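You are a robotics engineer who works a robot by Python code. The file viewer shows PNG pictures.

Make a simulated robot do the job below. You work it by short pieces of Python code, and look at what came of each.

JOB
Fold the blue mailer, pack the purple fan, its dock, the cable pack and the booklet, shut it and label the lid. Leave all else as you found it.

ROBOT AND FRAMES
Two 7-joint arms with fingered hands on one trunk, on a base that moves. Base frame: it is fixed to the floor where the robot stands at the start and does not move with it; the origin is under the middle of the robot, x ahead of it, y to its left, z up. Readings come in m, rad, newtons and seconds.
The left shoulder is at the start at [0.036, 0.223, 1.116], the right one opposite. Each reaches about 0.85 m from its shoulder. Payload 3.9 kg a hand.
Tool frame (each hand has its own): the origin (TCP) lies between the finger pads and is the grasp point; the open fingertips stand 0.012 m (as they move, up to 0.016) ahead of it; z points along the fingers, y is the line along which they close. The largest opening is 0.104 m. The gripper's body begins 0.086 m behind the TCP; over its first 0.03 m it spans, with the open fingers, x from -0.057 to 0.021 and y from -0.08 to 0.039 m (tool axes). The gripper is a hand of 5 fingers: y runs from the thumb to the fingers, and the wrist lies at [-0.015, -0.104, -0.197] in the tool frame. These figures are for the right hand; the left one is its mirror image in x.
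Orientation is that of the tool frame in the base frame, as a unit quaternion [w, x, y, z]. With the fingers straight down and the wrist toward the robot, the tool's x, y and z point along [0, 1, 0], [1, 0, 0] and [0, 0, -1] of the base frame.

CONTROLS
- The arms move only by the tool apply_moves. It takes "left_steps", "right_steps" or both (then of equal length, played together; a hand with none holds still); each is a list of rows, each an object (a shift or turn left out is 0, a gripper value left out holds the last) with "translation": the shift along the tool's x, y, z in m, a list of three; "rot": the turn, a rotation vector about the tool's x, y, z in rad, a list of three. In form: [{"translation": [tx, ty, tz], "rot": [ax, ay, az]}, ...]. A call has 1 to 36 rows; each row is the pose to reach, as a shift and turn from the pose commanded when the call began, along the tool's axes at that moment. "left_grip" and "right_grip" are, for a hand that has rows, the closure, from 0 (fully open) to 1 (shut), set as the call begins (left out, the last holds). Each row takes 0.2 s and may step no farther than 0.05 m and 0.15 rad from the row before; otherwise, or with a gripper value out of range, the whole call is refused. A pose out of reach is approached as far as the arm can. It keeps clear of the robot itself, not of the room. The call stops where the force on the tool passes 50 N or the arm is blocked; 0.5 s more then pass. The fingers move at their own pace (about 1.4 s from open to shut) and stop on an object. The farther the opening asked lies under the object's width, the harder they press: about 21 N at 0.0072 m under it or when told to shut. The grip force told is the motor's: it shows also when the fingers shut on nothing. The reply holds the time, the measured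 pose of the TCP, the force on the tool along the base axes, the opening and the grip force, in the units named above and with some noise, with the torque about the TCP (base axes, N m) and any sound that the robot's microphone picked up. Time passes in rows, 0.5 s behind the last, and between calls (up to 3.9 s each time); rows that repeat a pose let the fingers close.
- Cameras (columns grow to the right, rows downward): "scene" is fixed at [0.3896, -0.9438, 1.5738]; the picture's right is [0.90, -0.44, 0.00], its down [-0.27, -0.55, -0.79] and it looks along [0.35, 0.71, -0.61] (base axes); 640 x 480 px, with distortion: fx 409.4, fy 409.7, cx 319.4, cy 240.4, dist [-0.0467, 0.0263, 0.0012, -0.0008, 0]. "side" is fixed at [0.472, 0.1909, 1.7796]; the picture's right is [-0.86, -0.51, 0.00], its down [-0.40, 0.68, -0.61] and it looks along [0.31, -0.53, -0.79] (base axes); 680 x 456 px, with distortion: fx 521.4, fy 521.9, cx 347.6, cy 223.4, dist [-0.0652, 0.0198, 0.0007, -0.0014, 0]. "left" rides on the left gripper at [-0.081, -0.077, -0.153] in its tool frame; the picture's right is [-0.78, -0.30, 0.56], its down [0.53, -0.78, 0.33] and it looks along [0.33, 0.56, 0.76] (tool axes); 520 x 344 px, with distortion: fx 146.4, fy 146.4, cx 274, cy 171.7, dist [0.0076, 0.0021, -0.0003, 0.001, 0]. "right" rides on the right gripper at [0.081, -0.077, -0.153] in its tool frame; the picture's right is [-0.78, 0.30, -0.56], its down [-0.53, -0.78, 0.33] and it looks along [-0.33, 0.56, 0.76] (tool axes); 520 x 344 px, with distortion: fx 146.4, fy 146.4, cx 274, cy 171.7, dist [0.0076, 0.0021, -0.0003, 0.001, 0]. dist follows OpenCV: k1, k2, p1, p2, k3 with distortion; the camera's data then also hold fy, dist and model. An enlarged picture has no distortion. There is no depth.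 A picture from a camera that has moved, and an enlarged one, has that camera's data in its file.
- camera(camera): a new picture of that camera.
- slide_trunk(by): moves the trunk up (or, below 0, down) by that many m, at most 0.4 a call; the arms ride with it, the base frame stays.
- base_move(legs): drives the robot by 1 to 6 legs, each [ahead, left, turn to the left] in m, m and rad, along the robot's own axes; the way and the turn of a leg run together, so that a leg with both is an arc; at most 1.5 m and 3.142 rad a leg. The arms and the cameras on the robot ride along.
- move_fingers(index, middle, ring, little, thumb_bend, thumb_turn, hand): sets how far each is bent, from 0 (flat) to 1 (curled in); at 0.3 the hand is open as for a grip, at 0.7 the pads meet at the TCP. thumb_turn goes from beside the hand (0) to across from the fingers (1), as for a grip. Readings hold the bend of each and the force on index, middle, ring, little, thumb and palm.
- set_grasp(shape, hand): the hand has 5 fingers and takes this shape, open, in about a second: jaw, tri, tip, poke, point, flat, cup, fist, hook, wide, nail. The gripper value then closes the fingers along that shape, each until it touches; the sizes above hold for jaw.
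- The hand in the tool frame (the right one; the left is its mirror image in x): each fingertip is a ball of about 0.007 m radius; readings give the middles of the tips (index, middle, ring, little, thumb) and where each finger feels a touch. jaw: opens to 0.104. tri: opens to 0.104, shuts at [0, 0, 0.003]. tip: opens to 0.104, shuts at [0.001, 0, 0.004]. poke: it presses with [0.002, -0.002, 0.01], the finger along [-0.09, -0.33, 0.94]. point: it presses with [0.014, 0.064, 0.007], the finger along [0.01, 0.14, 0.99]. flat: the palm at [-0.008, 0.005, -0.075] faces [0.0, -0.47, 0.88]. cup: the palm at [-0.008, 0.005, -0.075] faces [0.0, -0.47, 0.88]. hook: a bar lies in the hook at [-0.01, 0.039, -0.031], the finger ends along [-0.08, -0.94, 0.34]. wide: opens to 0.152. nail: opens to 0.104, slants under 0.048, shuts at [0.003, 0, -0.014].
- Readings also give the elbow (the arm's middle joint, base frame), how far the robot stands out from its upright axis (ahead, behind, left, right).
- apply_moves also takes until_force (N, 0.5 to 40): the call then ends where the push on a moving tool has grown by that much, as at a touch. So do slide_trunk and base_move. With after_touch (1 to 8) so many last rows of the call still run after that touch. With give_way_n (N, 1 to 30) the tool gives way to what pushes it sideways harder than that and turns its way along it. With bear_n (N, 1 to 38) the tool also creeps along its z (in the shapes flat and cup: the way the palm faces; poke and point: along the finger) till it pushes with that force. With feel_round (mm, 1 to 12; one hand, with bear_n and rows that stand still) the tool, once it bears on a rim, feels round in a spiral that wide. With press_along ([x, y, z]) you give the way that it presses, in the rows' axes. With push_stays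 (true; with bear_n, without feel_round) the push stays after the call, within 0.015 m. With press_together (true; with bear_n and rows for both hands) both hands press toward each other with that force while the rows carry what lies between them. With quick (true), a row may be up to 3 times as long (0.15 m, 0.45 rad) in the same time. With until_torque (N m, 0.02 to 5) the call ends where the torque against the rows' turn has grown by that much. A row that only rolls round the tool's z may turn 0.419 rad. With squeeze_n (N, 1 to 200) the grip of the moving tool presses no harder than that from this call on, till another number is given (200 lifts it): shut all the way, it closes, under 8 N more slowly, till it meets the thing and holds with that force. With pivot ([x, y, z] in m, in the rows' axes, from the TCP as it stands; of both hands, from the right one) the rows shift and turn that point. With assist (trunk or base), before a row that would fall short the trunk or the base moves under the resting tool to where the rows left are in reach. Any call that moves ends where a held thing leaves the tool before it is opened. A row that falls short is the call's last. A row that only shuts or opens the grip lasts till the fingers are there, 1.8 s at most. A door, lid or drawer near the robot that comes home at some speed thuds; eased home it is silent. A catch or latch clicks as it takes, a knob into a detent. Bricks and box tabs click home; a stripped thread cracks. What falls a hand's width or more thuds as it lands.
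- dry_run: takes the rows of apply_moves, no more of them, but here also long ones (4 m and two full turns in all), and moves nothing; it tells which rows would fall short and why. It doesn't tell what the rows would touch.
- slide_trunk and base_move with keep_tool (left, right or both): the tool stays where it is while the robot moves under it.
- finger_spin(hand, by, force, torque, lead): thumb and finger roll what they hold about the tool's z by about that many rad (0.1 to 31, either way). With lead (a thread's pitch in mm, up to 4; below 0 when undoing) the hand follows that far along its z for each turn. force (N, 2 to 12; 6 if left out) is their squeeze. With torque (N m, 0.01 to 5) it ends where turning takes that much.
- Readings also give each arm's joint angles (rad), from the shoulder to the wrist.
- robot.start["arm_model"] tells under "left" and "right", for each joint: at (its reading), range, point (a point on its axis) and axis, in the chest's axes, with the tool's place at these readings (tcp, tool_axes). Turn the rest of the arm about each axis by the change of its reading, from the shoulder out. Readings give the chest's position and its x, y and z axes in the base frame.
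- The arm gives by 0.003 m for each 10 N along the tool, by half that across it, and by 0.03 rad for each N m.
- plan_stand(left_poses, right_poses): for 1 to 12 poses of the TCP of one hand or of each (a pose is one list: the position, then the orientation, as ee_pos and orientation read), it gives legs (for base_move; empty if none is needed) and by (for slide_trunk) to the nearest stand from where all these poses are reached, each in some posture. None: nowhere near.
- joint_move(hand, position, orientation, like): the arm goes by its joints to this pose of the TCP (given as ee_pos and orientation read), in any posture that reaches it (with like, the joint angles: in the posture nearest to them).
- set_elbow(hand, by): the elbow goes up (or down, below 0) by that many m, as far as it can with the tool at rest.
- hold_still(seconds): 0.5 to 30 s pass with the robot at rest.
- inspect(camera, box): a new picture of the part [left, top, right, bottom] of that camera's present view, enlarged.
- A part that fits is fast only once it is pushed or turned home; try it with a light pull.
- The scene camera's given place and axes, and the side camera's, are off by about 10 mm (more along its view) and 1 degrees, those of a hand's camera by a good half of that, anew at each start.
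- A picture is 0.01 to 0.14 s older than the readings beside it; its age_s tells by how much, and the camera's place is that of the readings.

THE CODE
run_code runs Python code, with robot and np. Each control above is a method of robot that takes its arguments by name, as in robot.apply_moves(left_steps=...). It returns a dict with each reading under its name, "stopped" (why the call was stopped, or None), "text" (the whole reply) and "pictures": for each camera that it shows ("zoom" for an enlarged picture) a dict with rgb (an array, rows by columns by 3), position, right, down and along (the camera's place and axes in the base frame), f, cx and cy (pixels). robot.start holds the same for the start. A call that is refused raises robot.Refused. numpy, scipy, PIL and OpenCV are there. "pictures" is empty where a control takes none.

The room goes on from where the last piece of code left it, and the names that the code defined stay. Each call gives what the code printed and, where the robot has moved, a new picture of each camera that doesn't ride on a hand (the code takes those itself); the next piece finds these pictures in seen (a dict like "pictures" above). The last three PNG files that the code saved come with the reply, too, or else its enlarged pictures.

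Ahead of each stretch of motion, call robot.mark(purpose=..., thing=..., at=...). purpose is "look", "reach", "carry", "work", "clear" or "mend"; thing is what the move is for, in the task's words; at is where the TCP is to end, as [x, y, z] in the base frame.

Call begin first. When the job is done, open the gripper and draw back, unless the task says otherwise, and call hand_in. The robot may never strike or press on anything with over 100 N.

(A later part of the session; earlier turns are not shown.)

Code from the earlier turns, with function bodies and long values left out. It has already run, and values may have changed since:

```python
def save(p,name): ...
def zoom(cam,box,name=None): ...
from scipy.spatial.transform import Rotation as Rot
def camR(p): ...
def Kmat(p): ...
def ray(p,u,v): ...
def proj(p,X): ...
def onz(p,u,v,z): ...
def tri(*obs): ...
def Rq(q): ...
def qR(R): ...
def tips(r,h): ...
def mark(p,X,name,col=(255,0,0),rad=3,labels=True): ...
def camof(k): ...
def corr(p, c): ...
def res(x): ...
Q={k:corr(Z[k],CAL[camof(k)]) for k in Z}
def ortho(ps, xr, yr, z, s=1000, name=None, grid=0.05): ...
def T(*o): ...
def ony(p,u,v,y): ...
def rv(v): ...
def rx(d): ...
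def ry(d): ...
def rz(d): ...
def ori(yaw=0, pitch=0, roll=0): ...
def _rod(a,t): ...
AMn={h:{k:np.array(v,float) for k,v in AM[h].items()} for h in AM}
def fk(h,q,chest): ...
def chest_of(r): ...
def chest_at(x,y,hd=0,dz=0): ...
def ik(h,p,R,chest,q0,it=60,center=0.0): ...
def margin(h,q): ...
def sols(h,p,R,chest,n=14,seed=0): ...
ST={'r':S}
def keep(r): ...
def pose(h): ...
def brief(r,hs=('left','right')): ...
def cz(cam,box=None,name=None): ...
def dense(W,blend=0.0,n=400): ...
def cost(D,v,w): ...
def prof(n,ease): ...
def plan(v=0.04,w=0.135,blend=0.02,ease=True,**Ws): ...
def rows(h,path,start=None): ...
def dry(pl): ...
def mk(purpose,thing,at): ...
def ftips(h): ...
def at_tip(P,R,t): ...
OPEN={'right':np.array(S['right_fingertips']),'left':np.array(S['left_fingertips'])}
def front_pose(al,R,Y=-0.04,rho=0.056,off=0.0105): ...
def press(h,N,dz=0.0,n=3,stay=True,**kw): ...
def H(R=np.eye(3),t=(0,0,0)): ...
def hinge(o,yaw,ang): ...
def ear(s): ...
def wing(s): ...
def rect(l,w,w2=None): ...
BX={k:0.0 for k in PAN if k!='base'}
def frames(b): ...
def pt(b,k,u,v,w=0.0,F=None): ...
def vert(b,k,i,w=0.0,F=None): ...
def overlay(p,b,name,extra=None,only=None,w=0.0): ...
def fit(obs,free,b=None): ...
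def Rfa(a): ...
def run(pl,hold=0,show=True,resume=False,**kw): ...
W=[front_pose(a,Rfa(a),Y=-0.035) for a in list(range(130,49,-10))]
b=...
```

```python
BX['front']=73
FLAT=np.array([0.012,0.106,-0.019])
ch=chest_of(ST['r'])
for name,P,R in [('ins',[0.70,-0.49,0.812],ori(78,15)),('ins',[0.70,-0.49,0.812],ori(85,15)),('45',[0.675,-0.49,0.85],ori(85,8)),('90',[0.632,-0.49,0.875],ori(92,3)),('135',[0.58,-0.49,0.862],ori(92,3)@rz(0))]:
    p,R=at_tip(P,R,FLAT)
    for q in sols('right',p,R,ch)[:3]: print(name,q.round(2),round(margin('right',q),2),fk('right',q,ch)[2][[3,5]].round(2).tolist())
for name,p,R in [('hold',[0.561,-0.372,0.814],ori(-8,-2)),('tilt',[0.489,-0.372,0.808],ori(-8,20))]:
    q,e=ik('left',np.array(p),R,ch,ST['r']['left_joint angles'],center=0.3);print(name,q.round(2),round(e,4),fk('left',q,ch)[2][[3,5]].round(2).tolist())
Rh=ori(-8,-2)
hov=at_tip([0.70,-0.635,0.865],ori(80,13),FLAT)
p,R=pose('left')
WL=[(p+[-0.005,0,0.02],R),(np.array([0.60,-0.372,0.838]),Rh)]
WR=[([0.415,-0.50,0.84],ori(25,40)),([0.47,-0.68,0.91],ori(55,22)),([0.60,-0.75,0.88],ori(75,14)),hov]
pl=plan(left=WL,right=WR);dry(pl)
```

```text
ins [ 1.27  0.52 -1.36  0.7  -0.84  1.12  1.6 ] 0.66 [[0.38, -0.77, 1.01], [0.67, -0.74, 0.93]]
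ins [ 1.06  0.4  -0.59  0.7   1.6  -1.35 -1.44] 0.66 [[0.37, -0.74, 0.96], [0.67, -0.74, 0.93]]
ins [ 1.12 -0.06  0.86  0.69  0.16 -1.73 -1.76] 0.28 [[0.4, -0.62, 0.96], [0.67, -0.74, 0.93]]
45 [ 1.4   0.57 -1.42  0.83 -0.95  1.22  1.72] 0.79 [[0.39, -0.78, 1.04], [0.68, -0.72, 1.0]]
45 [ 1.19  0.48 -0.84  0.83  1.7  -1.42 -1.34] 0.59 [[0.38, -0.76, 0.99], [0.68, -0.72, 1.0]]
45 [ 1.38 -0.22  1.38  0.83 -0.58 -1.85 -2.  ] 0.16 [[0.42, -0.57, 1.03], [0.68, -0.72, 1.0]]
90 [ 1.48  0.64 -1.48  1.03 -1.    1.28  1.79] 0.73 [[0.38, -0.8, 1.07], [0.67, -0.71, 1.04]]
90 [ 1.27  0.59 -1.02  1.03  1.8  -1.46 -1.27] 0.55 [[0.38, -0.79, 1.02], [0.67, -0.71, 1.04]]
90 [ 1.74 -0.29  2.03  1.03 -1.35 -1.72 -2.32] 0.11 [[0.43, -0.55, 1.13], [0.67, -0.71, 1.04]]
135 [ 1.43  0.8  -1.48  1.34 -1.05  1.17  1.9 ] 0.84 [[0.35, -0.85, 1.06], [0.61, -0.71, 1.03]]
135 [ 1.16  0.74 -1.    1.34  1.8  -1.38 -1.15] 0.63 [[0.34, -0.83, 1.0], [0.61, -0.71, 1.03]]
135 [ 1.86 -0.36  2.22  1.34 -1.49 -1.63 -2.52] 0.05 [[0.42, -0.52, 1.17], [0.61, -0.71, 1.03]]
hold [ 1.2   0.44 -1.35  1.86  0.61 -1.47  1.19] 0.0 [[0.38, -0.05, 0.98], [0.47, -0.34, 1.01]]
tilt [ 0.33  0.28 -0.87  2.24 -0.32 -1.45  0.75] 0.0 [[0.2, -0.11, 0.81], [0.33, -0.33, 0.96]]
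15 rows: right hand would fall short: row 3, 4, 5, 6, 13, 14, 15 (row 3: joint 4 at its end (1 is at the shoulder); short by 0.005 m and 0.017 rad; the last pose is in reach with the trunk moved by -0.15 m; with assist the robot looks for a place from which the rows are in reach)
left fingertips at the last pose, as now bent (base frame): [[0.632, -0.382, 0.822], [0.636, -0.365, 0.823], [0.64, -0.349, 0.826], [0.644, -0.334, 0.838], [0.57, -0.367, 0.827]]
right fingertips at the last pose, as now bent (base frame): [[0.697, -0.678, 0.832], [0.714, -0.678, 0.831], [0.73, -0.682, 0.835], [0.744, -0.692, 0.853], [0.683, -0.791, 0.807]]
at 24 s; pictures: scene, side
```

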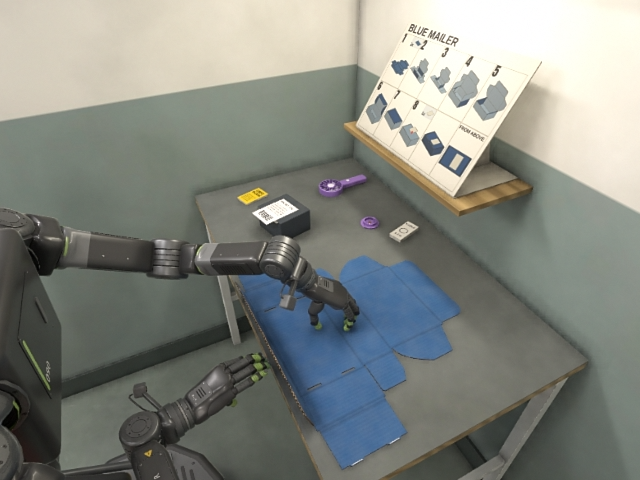

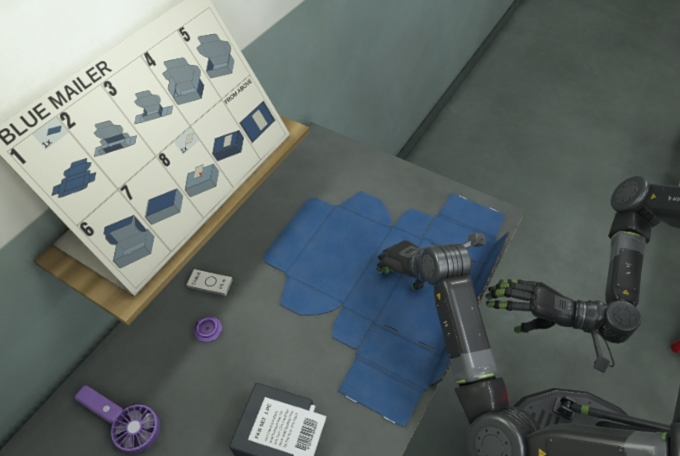

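```python
WRIST={'right':np.array([-0.015,-0.104,-0.197]),'left':np.array([0.015,-0.104,-0.197])}
def shoulder(h,ch=None): ch=ch or chest_of(ST['r']); return ch[0]+ch[1]@AMn[h]['point'][1]
def wd(pl,ch=None):
    for h in pl: print(h,'wrist dist',np.round([np.linalg.norm(p+R@WRIST[h]-shoulder(h,ch)) for p,R in pl[h]],2))
WR=[([0.435,-0.52,0.79],ori(28,44)),([0.455,-0.66,0.835],ori(52,28)),([0.55,-0.77,0.875],ori(62,14)),([0.625,-0.80,0.855],ori(69,13))]
pl=plan(left=WL,right=WR);wd(pl);dry(pl)
for p,R in pl['right']: print((p+R@OPEN['right'][1]).round(3),(p+R@OPEN['right'][3]).round(3),(p+R@OPEN['right'][4]).round(3))
# where the right hand lands when it rides along
p,R=WR[-1];o=np.array([0.0725,-0.4057,0]);print(o+[0,-0.03,0]+rz(12.6)@(np.array(p)-o),hov[0])
```

```text
left wrist dist [0.51 0.51 0.5  0.49 0.49 0.48 0.47 0.47 0.46 0.46 0.45 0.45 0.44 0.44]
right wrist dist [0.32 0.3  0.29 0.29 0.3  0.32 0.34 0.37 0.41 0.44 0.48 0.52 0.56 0.58]
14 rows: every row is in reach
left fingertips at the last pose, as now bent (base frame): [[0.632, -0.382, 0.822], [0.636, -0.365, 0.823], [0.64, -0.349, 0.826], [0.644, -0.334, 0.838], [0.57, -0.367, 0.827]]
right fingertips at the last pose, as now bent (base frame): [[0.639, -0.745, 0.864], [0.655, -0.749, 0.864], [0.67, -0.756, 0.868], [0.682, -0.768, 0.885], [0.603, -0.854, 0.839]]
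[ 0.492 -0.447  0.831] [ 0.483 -0.483  0.845] [ 0.41  -0.462  0.746]
[ 0.487 -0.474  0.83 ] [ 0.482 -0.51   0.844] [ 0.405 -0.496  0.747]
[ 0.483 -0.505  0.83 ] [ 0.482 -0.541  0.845] [ 0.401 -0.537  0.75 ]
[ 0.486 -0.535  0.836] [ 0.489 -0.57   0.852] [ 0.404 -0.578  0.761]
[ 0.49  -0.564  0.843] [ 0.498 -0.598  0.861] [ 0.41  -0.618  0.775]
[ 0.494 -0.592  0.851] [ 0.506 -0.625  0.87 ] [ 0.416 -0.658  0.79 ]
[ 0.501 -0.621  0.858] [ 0.517 -0.651  0.878] [ 0.427 -0.696  0.804]
[ 0.519 -0.647  0.865] [ 0.537 -0.675  0.886] [ 0.447 -0.729  0.818]
[ 0.541 -0.671  0.872] [ 0.561 -0.698  0.893] [ 0.472 -0.759  0.831]
[ 0.563 -0.696  0.878] [ 0.585 -0.72   0.9  ] [ 0.496 -0.788  0.844]
[ 0.587 -0.719  0.882] [ 0.611 -0.741  0.904] [ 0.524 -0.815  0.854]
[ 0.617 -0.734  0.876] [ 0.642 -0.755  0.898] [ 0.558 -0.834  0.851]
[ 0.643 -0.744  0.868] [ 0.669 -0.763  0.89 ] [ 0.589 -0.847  0.844]
[ 0.657 -0.749  0.864] [ 0.683 -0.768  0.886] [ 0.605 -0.853  0.84 ]
[ 0.6977 -0.7     0.855 ] [ 0.6946 -0.7346  0.8226]
at 24 s; pictures: scene, side
```

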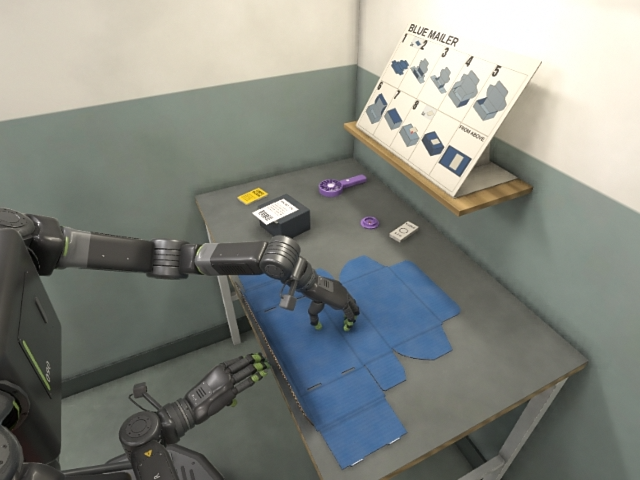

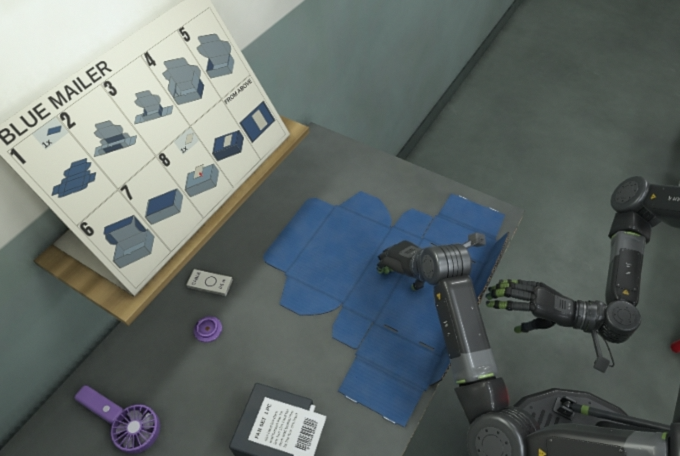

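```python
WR=[([0.432,-0.52,0.79],ori(28,44)),([0.447,-0.675,0.83],ori(52,28)),([0.55,-0.785,0.875],ori(62,14)),([0.618,-0.818,0.855],ori(69,13))]
pl=plan(left=WL,right=WR)
mk('reach','back wall of the mailer',[0.695,-0.72,0.855])
r=run(pl,left_grip=0.38,resume=True)
assert not r['stopped']
r=keep(robot.base_move(legs=[[0.0,-0.03,0.22]],keep_tool='left'));brief(r);print(r['robot x, y, heading'])
r=keep(robot.set_grasp(shape='flat',hand='right'));print(r['right_fingertips'],r['right_bend'])
r=keep(robot.move_fingers(index=0.25,middle=0.25,ring=0.25,little=0.25,thumb_bend=0.63,thumb_turn=1.0,hand='left'));print(r['left_fingertips'],r['left_bend'])
TL=tips(r,'left');TR=tips(r,'right')
Q['d1']=cz('scene',[255,270,375,360]); mark(Q['d1'],TL,'a.png')
Q['d2']=cz('side',[400,120,560,230]); mark(Q['d2'],TR,'b.png')
Q['d3']=cz('scene',[330,360,490,480]); mark(Q['d3'],TR,'c.png')
```

```text
t 29.5 stopped: None
  left pos [0.5981, -0.3718, 0.8284] F [0.1, -0.7, -1.1] T [-0.02, 0.02, -0.02] w 0.0638 g 0.1 ff [0.1, 0.1, 0.0, 0.0, 0.0, 0.0] q [0.9, 0.24, -0.86, 1.75, 0.36, -1.64, 0.76]
  right pos [0.6174, -0.8181, 0.8566] F [0.3, -0.3, -0.1] T [0.0, 0.0, -0.03] w 0.0995 g 0.0 ff [0.0, 0.1, 0.0, 0.1, 0.1, 0.0] q [1.0, 0.92, -0.54, 0.95, -1.31, 1.53, 1.77]
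   left joints allow a turn about the tool's z of [2.618, -0.698]
   right joints allow a turn about the tool's z of [0.873, -0.524]
  err left [-1.9  0.2 -9.6] mm [0.7 0.2 0.4] deg
  err right [-0.6 -0.1  1.6] mm [-0.1  0.3  0.2] deg
t 31.9 stopped: None
  left pos [0.598, -0.3752, 0.8276] F [-0.2, 0.4, -0.1] T [-0.01, -0.03, 0.01] w 0.0638 g 0.1 ff [0.0, 0.0, 0.0, 0.0, 0.0, 0.0] q [0.96, 0.08, -0.93, 1.6, 0.39, -1.55, 0.64]
  right pos [0.6956, -0.7244, 0.8568] F [0.3, 0.2, -0.3] T [0.02, -0.02, -0.02] w 0.0995 g 0.1 ff [0.0, 0.1, 0.0, 0.0, 0.0, 0.0] q [1.0, 0.92, -0.54, 0.95, -1.31, 1.53, 1.77]
[0.0752, -0.4359, 0.218]
[[0.0116, 0.0929, -0.0204], [-0.0104, 0.1013, -0.0138], [-0.0321, 0.0936, -0.0208], [-0.0529, 0.0707, -0.0317], [0.0461, 0.0527, -0.0461]] [0.02, 0.04, 0.03, 0.06, 0.34, 0.2]
[[-0.0059, 0.062, 0.0011], [0.0111, 0.0674, 0.003], [0.0279, 0.0663, -0.0025], [0.043, 0.0567, -0.0196], [0.0, -0.0174, 0.003]] [0.27, 0.25, 0.26, 0.31, 0.64, 1.0]
at 34 s; pictures: scene, side, a.png, b.png, c.png
```

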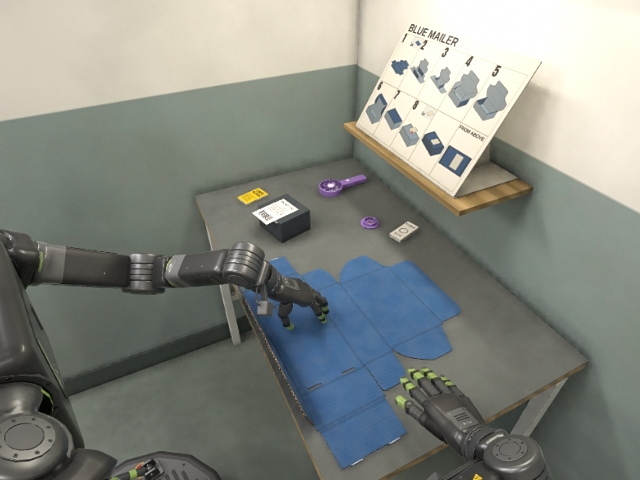

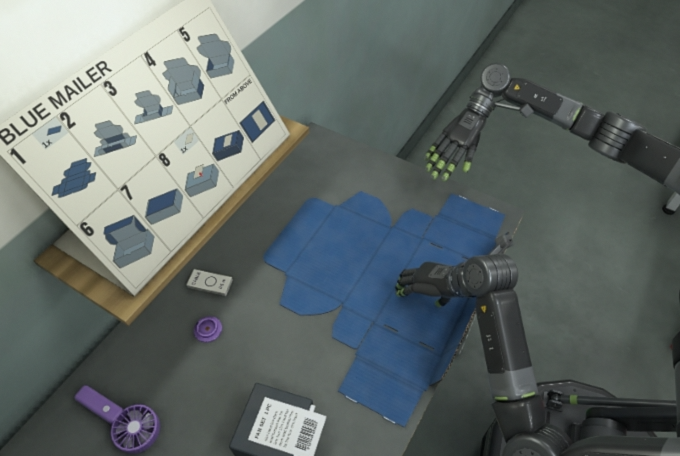

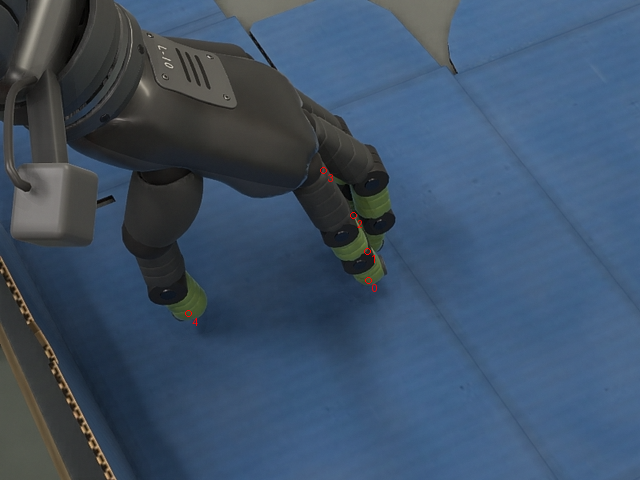

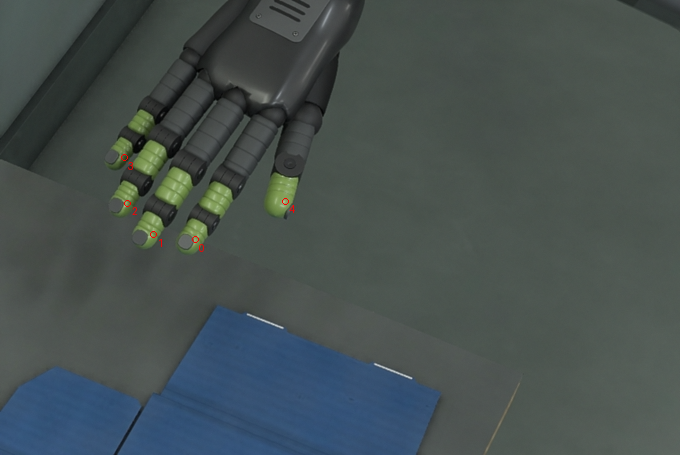

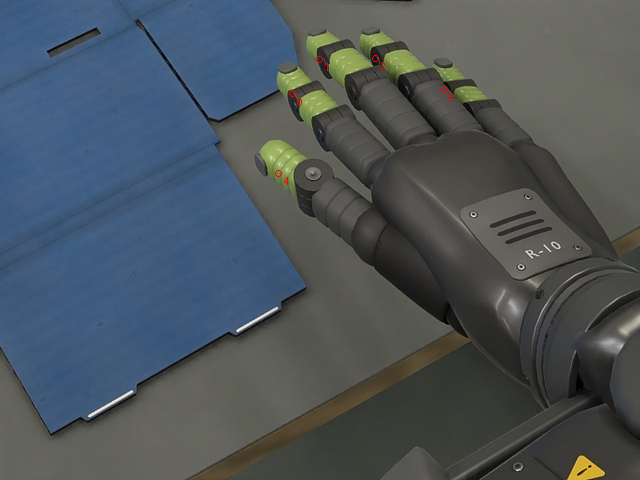

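```python
r=keep(robot.hold_still(seconds=0.5));TL=tips(r,'left');TR=tips(r,'right')
for i,(a,b_) in {0:((290,79),(191,240)),1:((320,43),(147,235)),2:((373,42),(122,203)),4:((274,155),(280,204))}.items():
    X,e=T(('d3',*a),('d2',*b_));print(i,X,e,(TR[i]-X).round(4))
print(r['right_fingertips'],r['left_fingertips'])
hr=cz('right',[60,0,300,160]);overlay(hr,BX,'a.png',extra=TR,w=0.0015)
hl=cz('left',[250,60,520,240]);overlay(hl,BX,'b.png',extra=TL,w=0.0015)
Q['f4']=cz('scene',[200,240,480,480]);overlay(Q['f4'],BX,'c.png',w=0.0015)
```

```text
0 [ 0.6994 -0.6322  0.9018] [0.0002, 0.0002] [-0.0012 -0.0051 -0.0041]
1 [ 0.7227 -0.6229  0.9023] [0.0006, 0.0006] [-0.0029 -0.0054 -0.0038]
2 [ 0.7441 -0.6352  0.9056] [0.0002, 0.0002] [-0.0018 -0.0057 -0.0043]
4 [ 0.6634 -0.6675  0.9184] [0.0004, 0.0004] [-0.0039 -0.0073 -0.0036]
[[0.0109, 0.0938, -0.0208], [-0.0091, 0.1059, -0.0189], [-0.0333, 0.0977, -0.0237], [-0.0537, 0.0732, -0.0331], [0.0434, 0.0556, -0.0468]] [[-0.0059, 0.062, 0.0011], [0.0111, 0.0674, 0.003], [0.0287, 0.0675, -0.0023], [0.0441, 0.0589, -0.0198], [0.0, -0.0174, 0.003]]
at 35 s; pictures: scene, side, a.png, b.png, c.png
```

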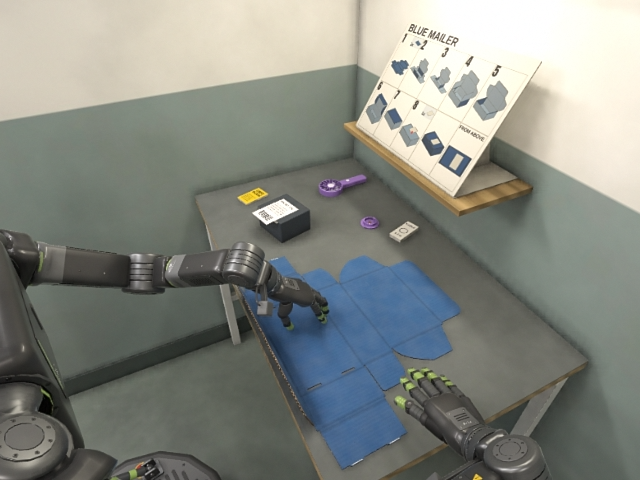

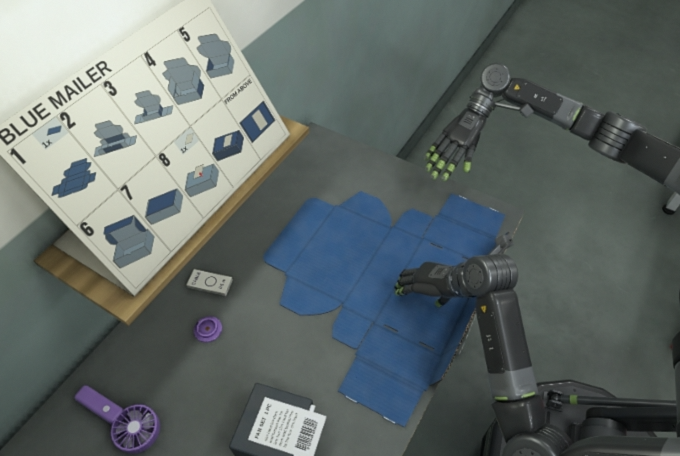

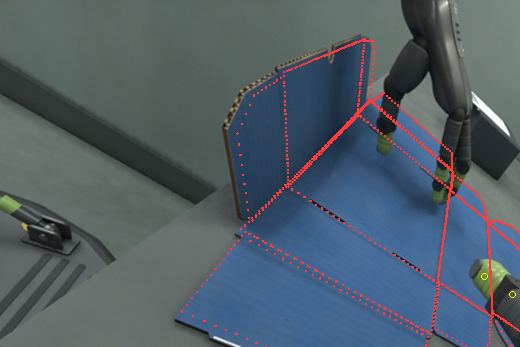

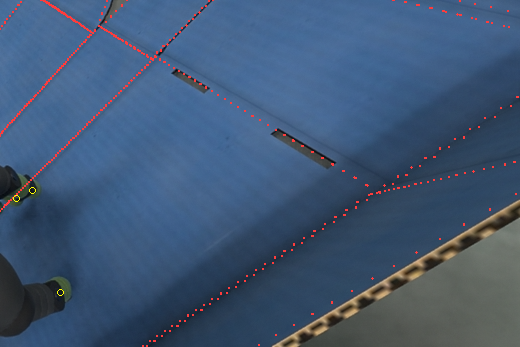

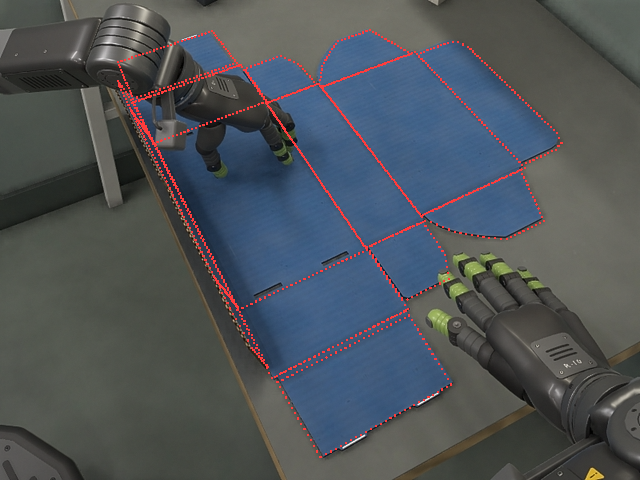

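```python
pL,RL=pose('left')
print([( (ony(Q['d1'],u,v,-0.373)-pL)@RL).round(3) for u,v in [(122,240),(130,180),(148,290),(190,307)]])
CF=0.00055
def cmdpose(h):
    r=ST['r'];p,R=pose(h);F=np.array(r.get(h+'_mean force',r[h+'_force']));Tq=np.array(r[h+'_ft_torque'])
    if r['stopped'] and 'now the measured' in r['stopped']: return p,R
    if np.linalg.norm(F)>2.5: return p-CF*F,rv(-0.033*Tq)@R
    return p,R
def rows(h,path,start=None):
    p0,Rs=start or cmdpose(h)
    return [{'translation':(Rs.T@(p-p0)).tolist(),'rot':Rot.from_matrix(Rs.T@R).as_rotvec().tolist()} for p,R in path]
Rh=ori(-6,-0.5)
tg=np.array([0.611-0.047,-0.373,0.8165])
mk('reach','floor panel of the mailer',tg)
r=run(plan(left=[(tg+[0.004,0,0.007],Rh),(tg,Rh)],v=0.02,blend=0.004))
r=press('left',9,0.004);print(tips(r,'left'))
Q['r1']=cz('right',[60,0,300,160],'a.png')
```

```text
[array([-0.003, -0.046, -0.057]), array([-0.002, -0.041, -0.091]), array([-0.002, -0.035, -0.022]), array([ 0.   , -0.017, -0.001])]
t 35.6 stopped: None
  left pos [0.5643, -0.3715, 0.8159] F [0.1, 0.1, -0.3] T [-0.02, 0.0, 0.0] w 0.0641 g 0.1 ff [0.0, 0.1, 0.1, 0.0, 0.0, 0.0] q [0.87, 0.14, -0.95, 1.76, 0.32, -1.58, 0.72]
  right pos [0.6965, -0.7243, 0.8563] F [0.6, 0.7, 0.6] T [-0.02, -0.02, -0.04] w 0.0001 g 0.1 ff [0.0, 0.1, 0.1, 0.1, 0.0, 0.0] q [1.0, 0.92, -0.54, 0.95, -1.31, 1.53, 1.77]
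   left joints allow a turn about the tool's z of [2.618, -0.873]
  err left [ 0.3  1.5 -0.6] mm [ 0.1 -0.  -0.3] deg
t 36.7 stopped: None
  left pos [0.5659, -0.3704, 0.8143] F [-1.7, 1.0, 11.2] T [-0.01, 0.29, -0.01] w 0.0649 g 5.4 ff [0.0, 0.0, 0.0, 0.0, 11.8, 0.0] q [0.86, 0.14, -0.95, 1.75, 0.33, -1.57, 0.71]
   left_mean force [-1.37, 1.26, 12.57]
   left_still pressing with 9
   left_touch [None, None, None, None, [-0.0042, -0.0212, 0.012]]
   right_mean force [-0.03, -0.14, -0.02]
   left joints allow a turn about the tool's z of [2.618, -0.873]
[[ 0.6269 -0.3829  0.8124]
 [ 0.6341 -0.3666  0.8104]
 [ 0.6361 -0.3491  0.8158]
 [ 0.6313 -0.3331  0.8345]
 [ 0.5478 -0.3682  0.8114]]
at 37 s; pictures: scene, side, a.png
```

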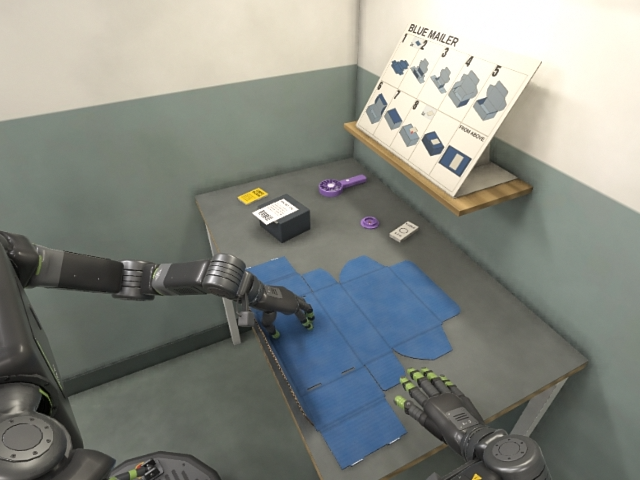

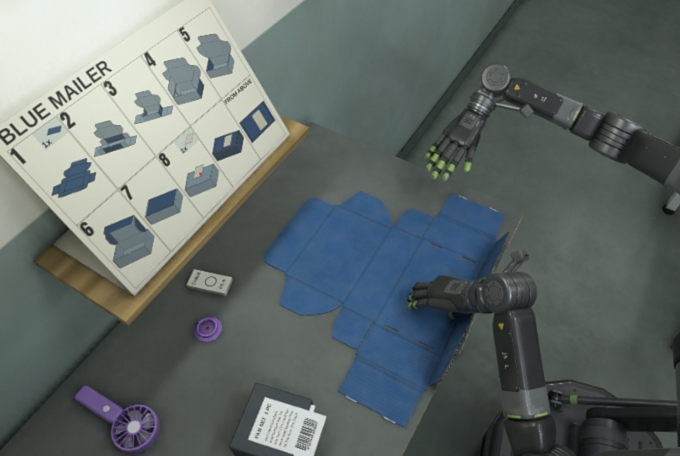

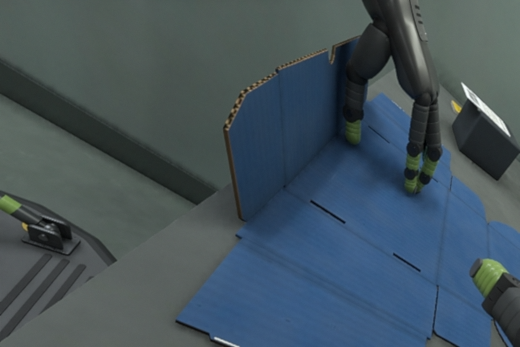

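```python
def relrun(h,W,v=0.015,w=0.1,blend=0.004,hold=0,show=True,**kw):
    pl=plan(**{h:W},v=v,w=w,blend=blend);path=pl[h]+[pl[h][-1]]*hold
    r=keep(robot.apply_moves(**{h+'_steps':rows(h,path,pose(h))},**kw))
    if show: brief(r)
    return r
def about(P,Rm,o): return (np.array(o)+Rm@(P[0]-np.array(o)),Rm@P[1])
P0=pose('left');th=tips(ST['r'],'left')[4]
P1=about(P0,ry(1.6),th);P1=(P1[0]+[-0.003,0,0],P1[1]);P2=(P1[0]+[-0.067,0,0],P1[1])
mk('work','draw the mailer to the table edge',P2[0])
r=relrun('left',[P1,P2],v=0.014,bear_n=9,push_stays=True)
print(tips(r,'left'))
b=dict(BX);b['x']-=0.068
Q['f4']=cz('scene',[160,240,440,480]);overlay(Q['f4'],b,'a.png',w=0.0015)
Q['f5']=cz('side',[270,185,600,445]);overlay(Q['f5'],b,'b.png',w=0.0015)
Q['r1']=cz('right',[60,0,300,160],'c.png')
```

```text
t 38.7 stopped: None
  left pos [0.4974, -0.371, 0.8137] F [4.5, -1.6, 5.8] T [0.0, -0.11, 0.11] w 0.0648 g 4.0 ff [0.0, 2.2, 0.0, 0.1, 6.1, 0.0] q [0.76, 0.2, -0.98, 2.0, 0.28, -1.71, 0.79]
  right pos [0.6961, -0.7249, 0.8555] F [0.1, 0.7, -0.9] T [0.02, 0.01, 0.0] w 0.0001 g 0.0 ff [0.0, 0.0, 0.0, 0.0, 0.0, 0.1] q [1.0, 0.92, -0.54, 0.95, -1.31, 1.53, 1.77]
   left_still pressing with 9
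   left_touch [None, [0.0098, 0.073, 0.0098], None, None, [-0.0028, -0.0202, 0.012]]
   left joints allow a turn about the tool's z of [3.84, -0.524]
[[ 0.5594 -0.3838  0.8112]
 [ 0.5669 -0.366   0.81  ]
 [ 0.5676 -0.3497  0.8144]
 [ 0.563  -0.3336  0.8331]
 [ 0.4795 -0.3706  0.8109]]
at 39 s; pictures: scene, side, a.png, b.png, c.png
```

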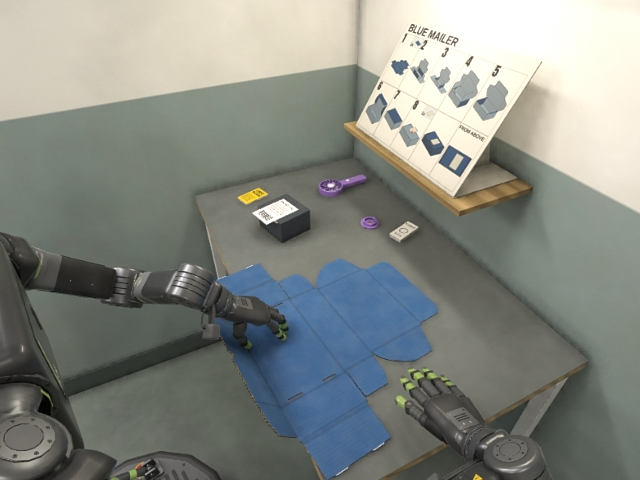

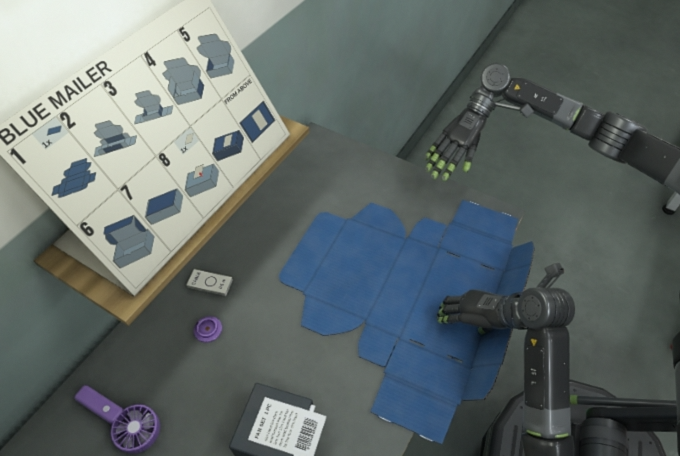

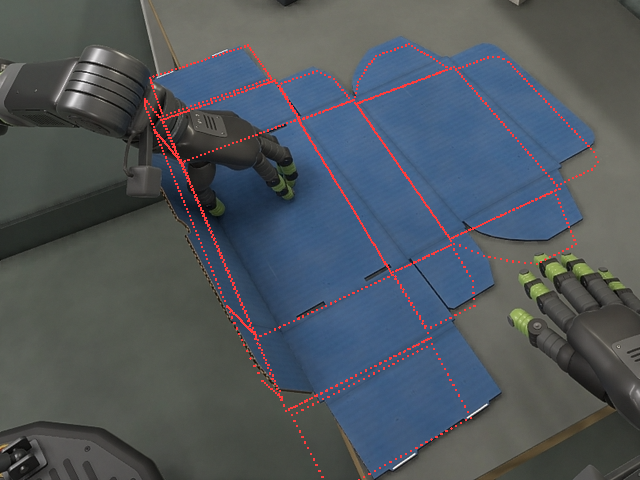

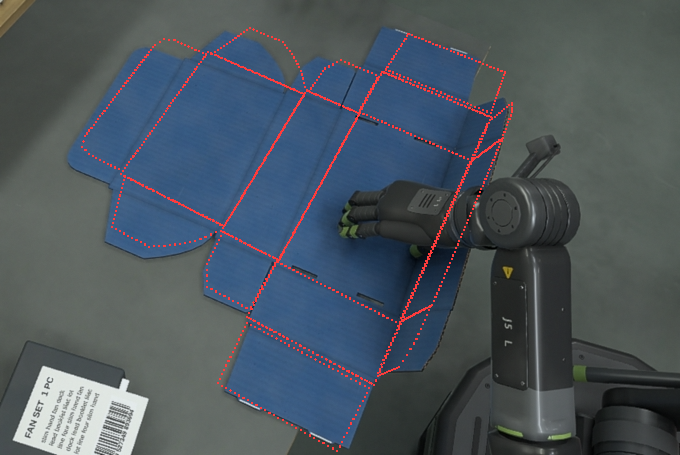

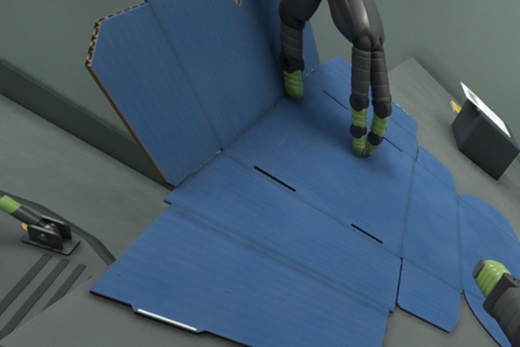

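```python
def slot(sx,sy): return (0.0406*sx,0.1197*sy)
obs=[('f4','wR',5,583,216),('f4','wL',5,403,36),('f4','iR',1,500,391),('f4','iR',2,371,477),('f4','base',slot(-1,-1),311,310),('f4','base',slot(1,-1),377,274),('f4','iL',2,250,43),
('f5','wL',5,105,240),('f5','iL',2,224,400),('f5','iR',1,381,28),('f5','base',slot(1,1),304,270),('f5','base',slot(-1,1),370,297),('f5','iL',1,339,449)]
b=fit(obs,['x','y','yaw','ty'])
b=fit([('r1','eFR',3,86,63),('f5','eFR',3,506,97),('f5','eFL',3,424,370)],['front'],b)
overlay(Q['f4'],b,'a.png',w=0.0015);overlay(Q['f5'],b,'b.png',w=0.0015);overlay(Q['r1'],b,'c.png')
```

```text
{'x': 0.5589, 'y': -0.3951, 'yaw': 5.1, 'ty': -0.4} res mm [  1.3   3.5  -0.4  -1.5   0.1   1.5   1.3   1.1  -0.   -0.5   1.   -1.7 -10.2   2.6  -4.2   0.3  -4.6 -10.6   1.8  -0.2  -3.4   3.3  -4.    4.6   5.5   1.1]
{'front': 46.4} res mm [ 6.9 10.9 -0.5  9.4 -4.2  6.5]
at 39 s; pictures: a.png, b.png, c.png
```

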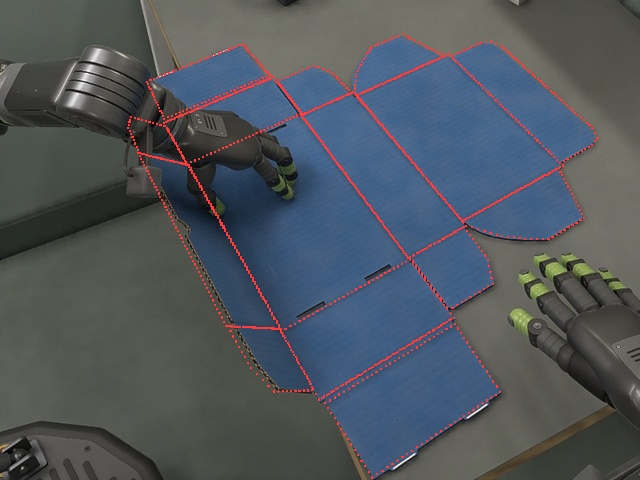

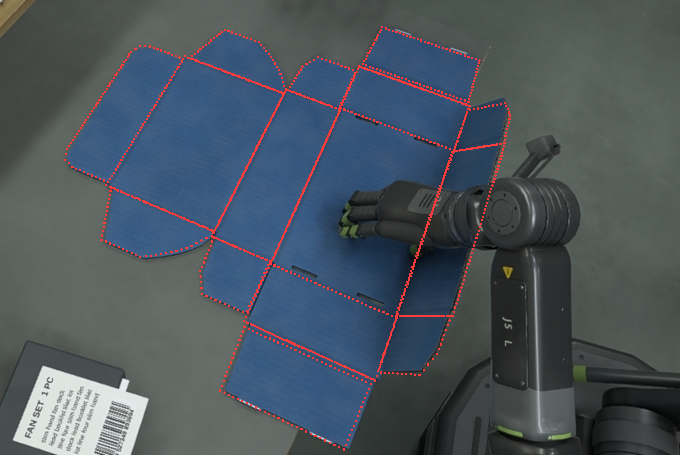

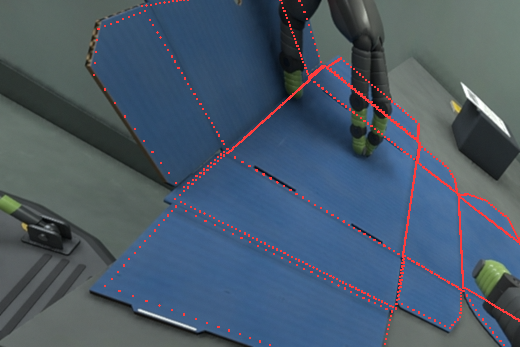

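```python
BX.update(x=0.5589,y=-0.3951,yaw=5.1,ty=0,front=48)
EDGE=np.array([0.507,-0.39,0.7995])
P0=pose('left');W=[about(P0,ry(-a),EDGE) for a in (5,10,15,21)]
mk('work','tip the mailer over the table edge',W[-1][0])
r=relrun('left',W,w=0.06,bear_n=10,push_stays=True)
print(tips(r,'left'))
Q['f4']=cz('scene',[160,220,440,480],'a.png')
Q['f5']=cz('side',[270,175,600,445],'b.png')
Q['r1']=cz('right',None,'c.png')
```

```text
t 41.0 stopped: None
  left pos [0.4906, -0.3712, 0.809] F [-0.7, -1.3, 8.6] T [-0.05, -0.03, 0.08] w 0.0691 g 5.4 ff [0.0, 2.8, 0.0, 0.0, 7.6, 0.0] q [0.62, 0.32, -1.13, 2.15, -0.16, -1.46, 0.91]
  right pos [0.6965, -0.7247, 0.8577] F [-0.1, 0.3, -0.1] T [0.0, 0.0, -0.02] w 0.0001 g 0.1 ff [0.0, 0.1, 0.0, 0.0, 0.1, 0.0] q [1.0, 0.92, -0.54, 0.94, -1.31, 1.53, 1.77]
   left_still pressing with 10
   left_touch [None, [0.0012, 0.0653, 0.0088], None, None, [0.0015, -0.0247, 0.0121]]
   left joints allow a turn about the tool's z of [4.712, -1.047]
[[ 0.5506 -0.3849  0.8291]
 [ 0.5509 -0.3718  0.8264]
 [ 0.5559 -0.3495  0.8345]
 [ 0.5449 -0.3335  0.8503]
 [ 0.4729 -0.3653  0.7993]]
at 41 s; pictures: scene, side, a.png, b.png, c.png
```

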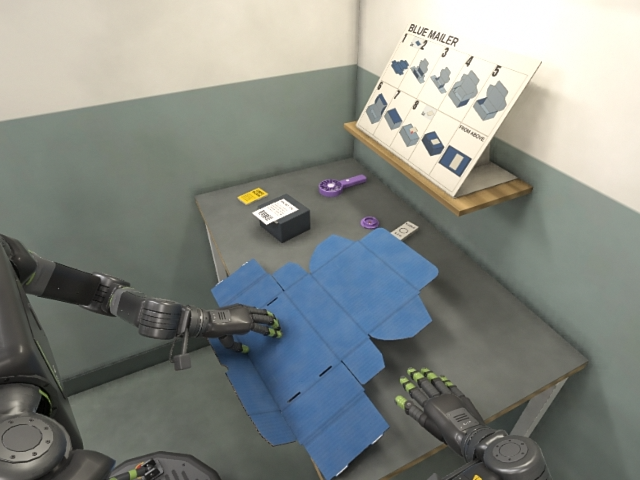

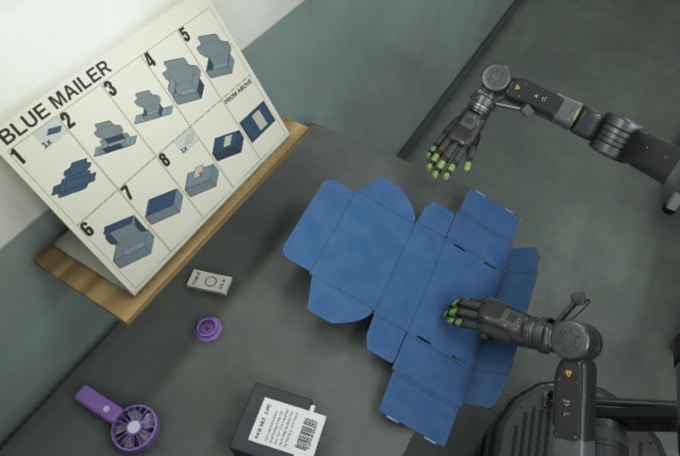

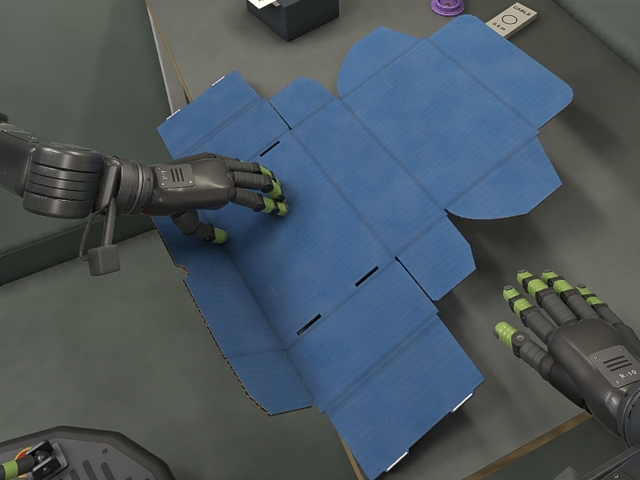

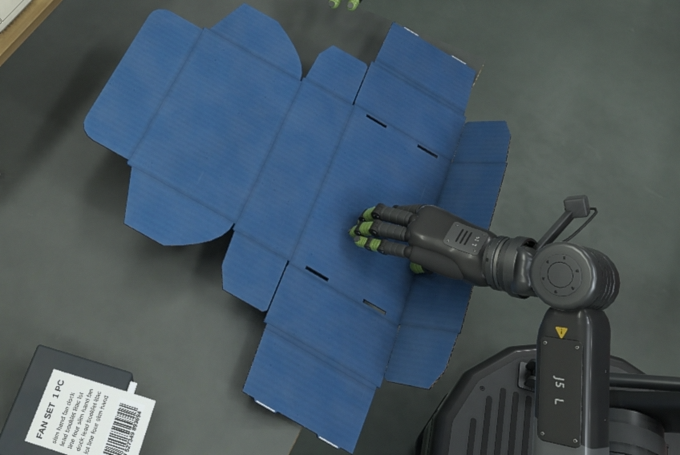

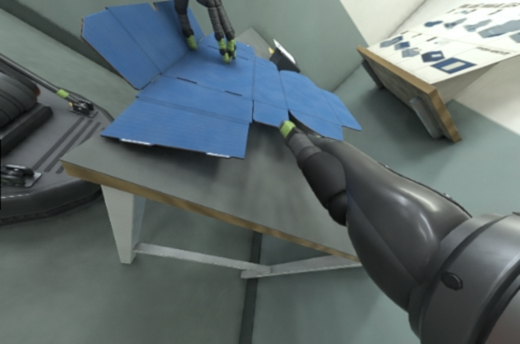

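```python
obs=[('f4','wR',5,562,182),('f4','wL',5,381,26),('f4','iR',1,485,379),('f4','iR',2,369,478),('f4','base',slot(-1,-1),309,324),('f4','base',slot(1,-1),367,276),('f4','iL',2,236,70),('f4','iL',1,157,127),('f4','eBR',3,476,266),('f4','lid',2,538,132),('f4','lid',3,445,210),('f4','lid',1,427,38),
('f5','wL',5,125,222),('f5','wR',5,246,3),('f5','iL',2,243,393),('f5','iR',1,393,22),('f5','base',slot(1,1),316,273),('f5','base',slot(-1,1),373,307),('f5','base',slot(1,-1),376,120),('f5','base',slot(-1,-1),427,151),('f5','iL',1,355,454),('f5','lid',1,127,163),('f5','lid',2,204,28),('f5','eBL',3,223,286),
('f5','eFR',3,506,122),('f5','eFL',3,429,388),('f4','eFR',3,270,416)]
bt=fit(obs,['x','y','z','yaw','ty','tx','back','lid','front','oL','oR'],dict(BX,ty=-20))
overlay(Q['f4'],bt,'a.png',w=0.0015);overlay(Q['r1'],bt,'b.png')
for k,i in[('eBR',1),('eBR',3),('back',2),('back',3),('wR',4),('wR',5),('iR',1),('oR',1)]:print(k,i,vert(bt,k,i))
```

```text
{'x': 0.5499, 'y': -0.3998, 'z': 0.8169, 'yaw': 7.0, 'ty': -18.7, 'tx': -2.8, 'back': 3.5, 'lid': -5.9, 'front': 50.5, 'oL': 1.0, 'oR': 1.0} res mm [ 1.4  2.2 -0.5 -0.5  0.3 -0.4  1.   2.9  0.4  0.3  0.6  0.8 -0.1 -0.6 -1.2 -0.4 -1.8  2.8  3.2  0.2 -2.3 -2.3 -2.4 -1.2 -2.3  1.6 -2.7 -1.4 -1.6 -2.4  0.6
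 -1.7 -0.   1.   1.5 -0.3 -0.3  1.5  0.9 -0.5 -2.2 -0.3 -0.6  0.5  0.3 -1.6  1.4  3.5  0.4 -1.  -0.   1.8 -0.1 -0.5]
eBR 1 [ 0.6448 -0.5803  0.8514]
eBR 3 [ 0.6967 -0.5778  0.8728]
back 2 [ 0.7074 -0.504   0.877 ]
back 3 [ 0.6358 -0.513   0.8475]
wR 4 [ 0.7768 -0.5575  0.8985]
wR 5 [ 0.8273 -0.5514  0.9134]
iR 1 [ 0.6462 -0.6771  0.8557]
oR 1 [ 0.6444 -0.5939  0.8527]
at 41 s; pictures: a.png, b.png
```

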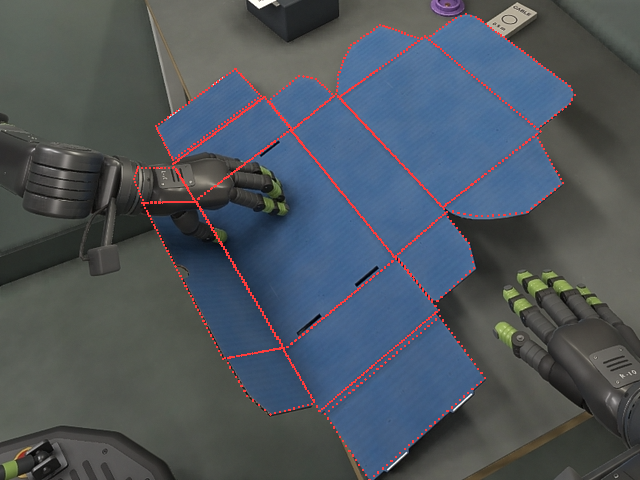

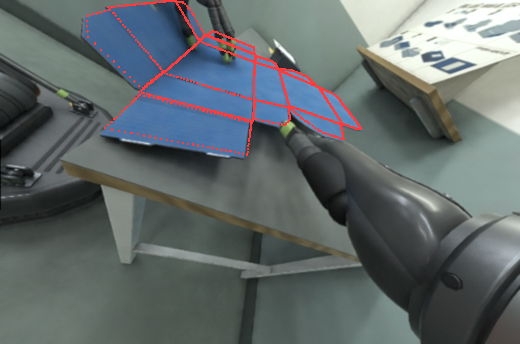

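```python
FD=np.array([0,0.875,0.485]);FLT=ftips('right').copy()
def flatR(yaw,slope,psi=0): return ori(yaw,29-slope)@rv(FD*np.radians(psi))
W=[at_tip([0.712,-0.625,0.845],flatR(81,13),FLT[0]),at_tip([0.708,-0.585,0.831],flatR(83,11),FLT[0]),at_tip([0.701,-0.481,0.832],flatR(88,8),FLT[0])]
pl=plan(right=W,v=0.028,blend=0.008);wd(pl);dry(pl)
for p,R in pl['right']: print((p+R@FLT[0]).round(3),(p+R@FLT[4]).round(3),(p+R@np.array([0.081,-0.077,-0.153])).round(3))
```

```text
right wrist dist [0.59 0.59 0.6  0.6  0.6  0.6  0.6  0.6  0.6 ]
9 rows: every row is in reach
right fingertips at the last pose, as now bent (base frame): [[0.7, -0.48, 0.831], [0.721, -0.469, 0.834], [0.744, -0.479, 0.835], [0.764, -0.507, 0.835], [0.668, -0.523, 0.842]]
[ 0.702 -0.635  0.888] [ 0.666 -0.671  0.905] [ 0.603 -0.819  0.977]
[ 0.707 -0.63   0.867] [ 0.67  -0.667  0.883] [ 0.607 -0.815  0.952]
[ 0.711 -0.621  0.845] [ 0.675 -0.658  0.86 ] [ 0.611 -0.808  0.924]
[ 0.709 -0.596  0.835] [ 0.674 -0.634  0.849] [ 0.613 -0.788  0.91 ]
[ 0.707 -0.57   0.831] [ 0.672 -0.609  0.844] [ 0.615 -0.765  0.903]
[ 0.705 -0.543  0.831] [ 0.671 -0.583  0.844] [ 0.618 -0.741  0.9  ]
[ 0.703 -0.516  0.832] [ 0.671 -0.557  0.844] [ 0.62  -0.717  0.898]
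[ 0.702 -0.493  0.832] [ 0.67  -0.535  0.844] [ 0.622 -0.696  0.895]
[ 0.701 -0.481  0.832] [ 0.669 -0.523  0.843] [ 0.624 -0.685  0.894]
at 41 s; pictures: scene, side
```

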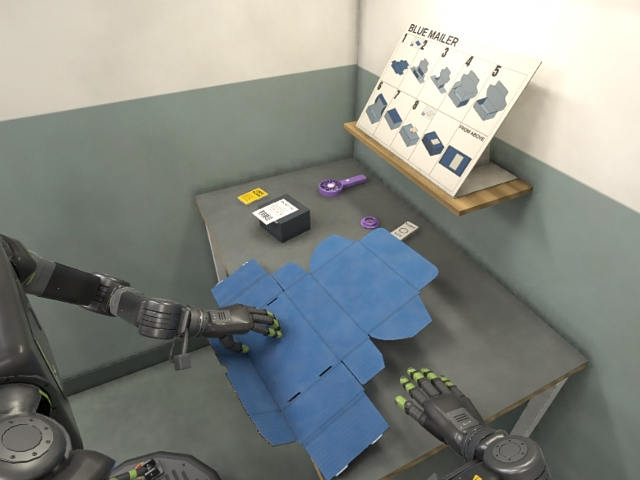

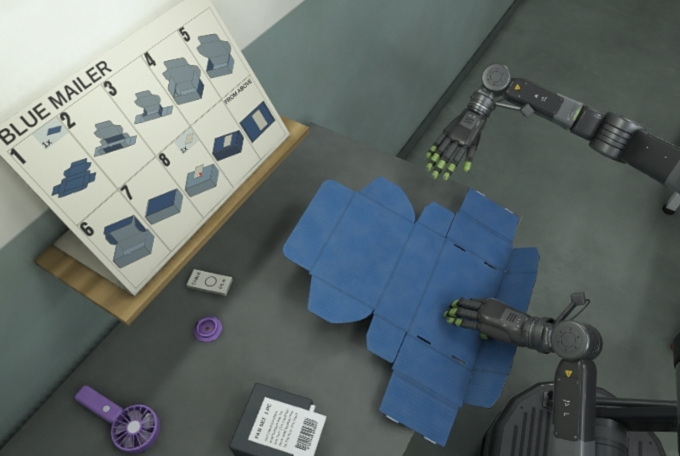

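```python
mk('reach','under the back wall',W[-1][0])
r=run(pl)
assert not r['stopped']
P0=pose('left');W=[about(P0,ry(a),EDGE) for a in (5,10,15,21)]
W.append(about(W[-1],ry(2.5),[0.55,-0.37,0.803]))
mk('work','press the floor panel flat',W[-1][0])
r=relrun('left',W,w=0.07,bear_n=18,push_stays=True,hold=1)
print(tips(r,'left'))
Q['f4']=cz('scene',[160,200,440,480],'a.png')
Q['f5']=cz('side',[270,165,600,445],'b.png')
Q['r1']=cz('right',None,'c.png')
```

```text
t 44.0 stopped: None
  left pos [0.4906, -0.3727, 0.8092] F [-2.5, -3.2, 9.7] T [-0.02, -0.15, 0.04] w 0.0695 g 5.9 ff [0.0, 4.3, 0.0, 0.0, 8.0, 0.0] q [0.62, 0.32, -1.14, 2.15, -0.16, -1.45, 0.91]
  right pos [0.7086, -0.5598, 0.7767] F [0.4, -0.6, -2.3] T [0.0, 0.03, 0.01] w 0.0001 g 0.0 ff [0.0, 0.0, 0.0, 0.1, 0.0, 0.8] q [0.98, 0.6, -0.61, 0.8, -1.3, 1.37, 1.64]
   left_still pressing with 10
   left_touch [None, [0.005, 0.0663, 0.0111], None, None, [0.0033, -0.0241, 0.0115]]
   right joints allow a turn about the tool's z of [0.873, -0.349]
  err right [-0.5  1.6 -2.3] mm [0.1 0.1 0. ] deg
t 46.4 stopped: stopped in row 9 (left hand): the held thing left the tool; the commanded pose is now the measured one
  left pos [0.5006, -0.3733, 0.8229] F [-5.0, 0.3, 10.9] T [0.05, -0.77, 0.1] w 0.0744 g 6.2 ff [0.1, 11.3, 0.1, 0.1, 0.1, 0.1] q [0.75, 0.2, -0.98, 2.03, 0.22, -1.69, 0.8]
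  right pos [0.7116, -0.5631, 0.7693] F [2.8, -0.9, -5.4] T [-0.12, -0.08, -0.07] w 0.0001 g 0.1 ff [0.0, 0.0, 0.0, 0.0, 5.5, 0.3] q [0.97, 0.6, -0.62, 0.81, -1.32, 1.35, 1.64]
   left_touch [None, [0.0116, 0.0761, 0.0096], None, None, None]
   right_touch [None, None, None, None, [0.0482, 0.0632, -0.0503]]
   left joints allow a turn about the tool's z of [4.014, -0.524]
   stopped in row 9 (left hand) the held thing left the tool; the commanded pose is now the measured one
[[ 0.5631 -0.3875  0.8244]
 [ 0.5728 -0.3649  0.8232]
 [ 0.5705 -0.3514  0.8277]
 [ 0.5647 -0.3353  0.846 ]
 [ 0.4771 -0.366   0.8182]]
at 47 s; pictures: scene, side, a.png, b.png, c.png
```

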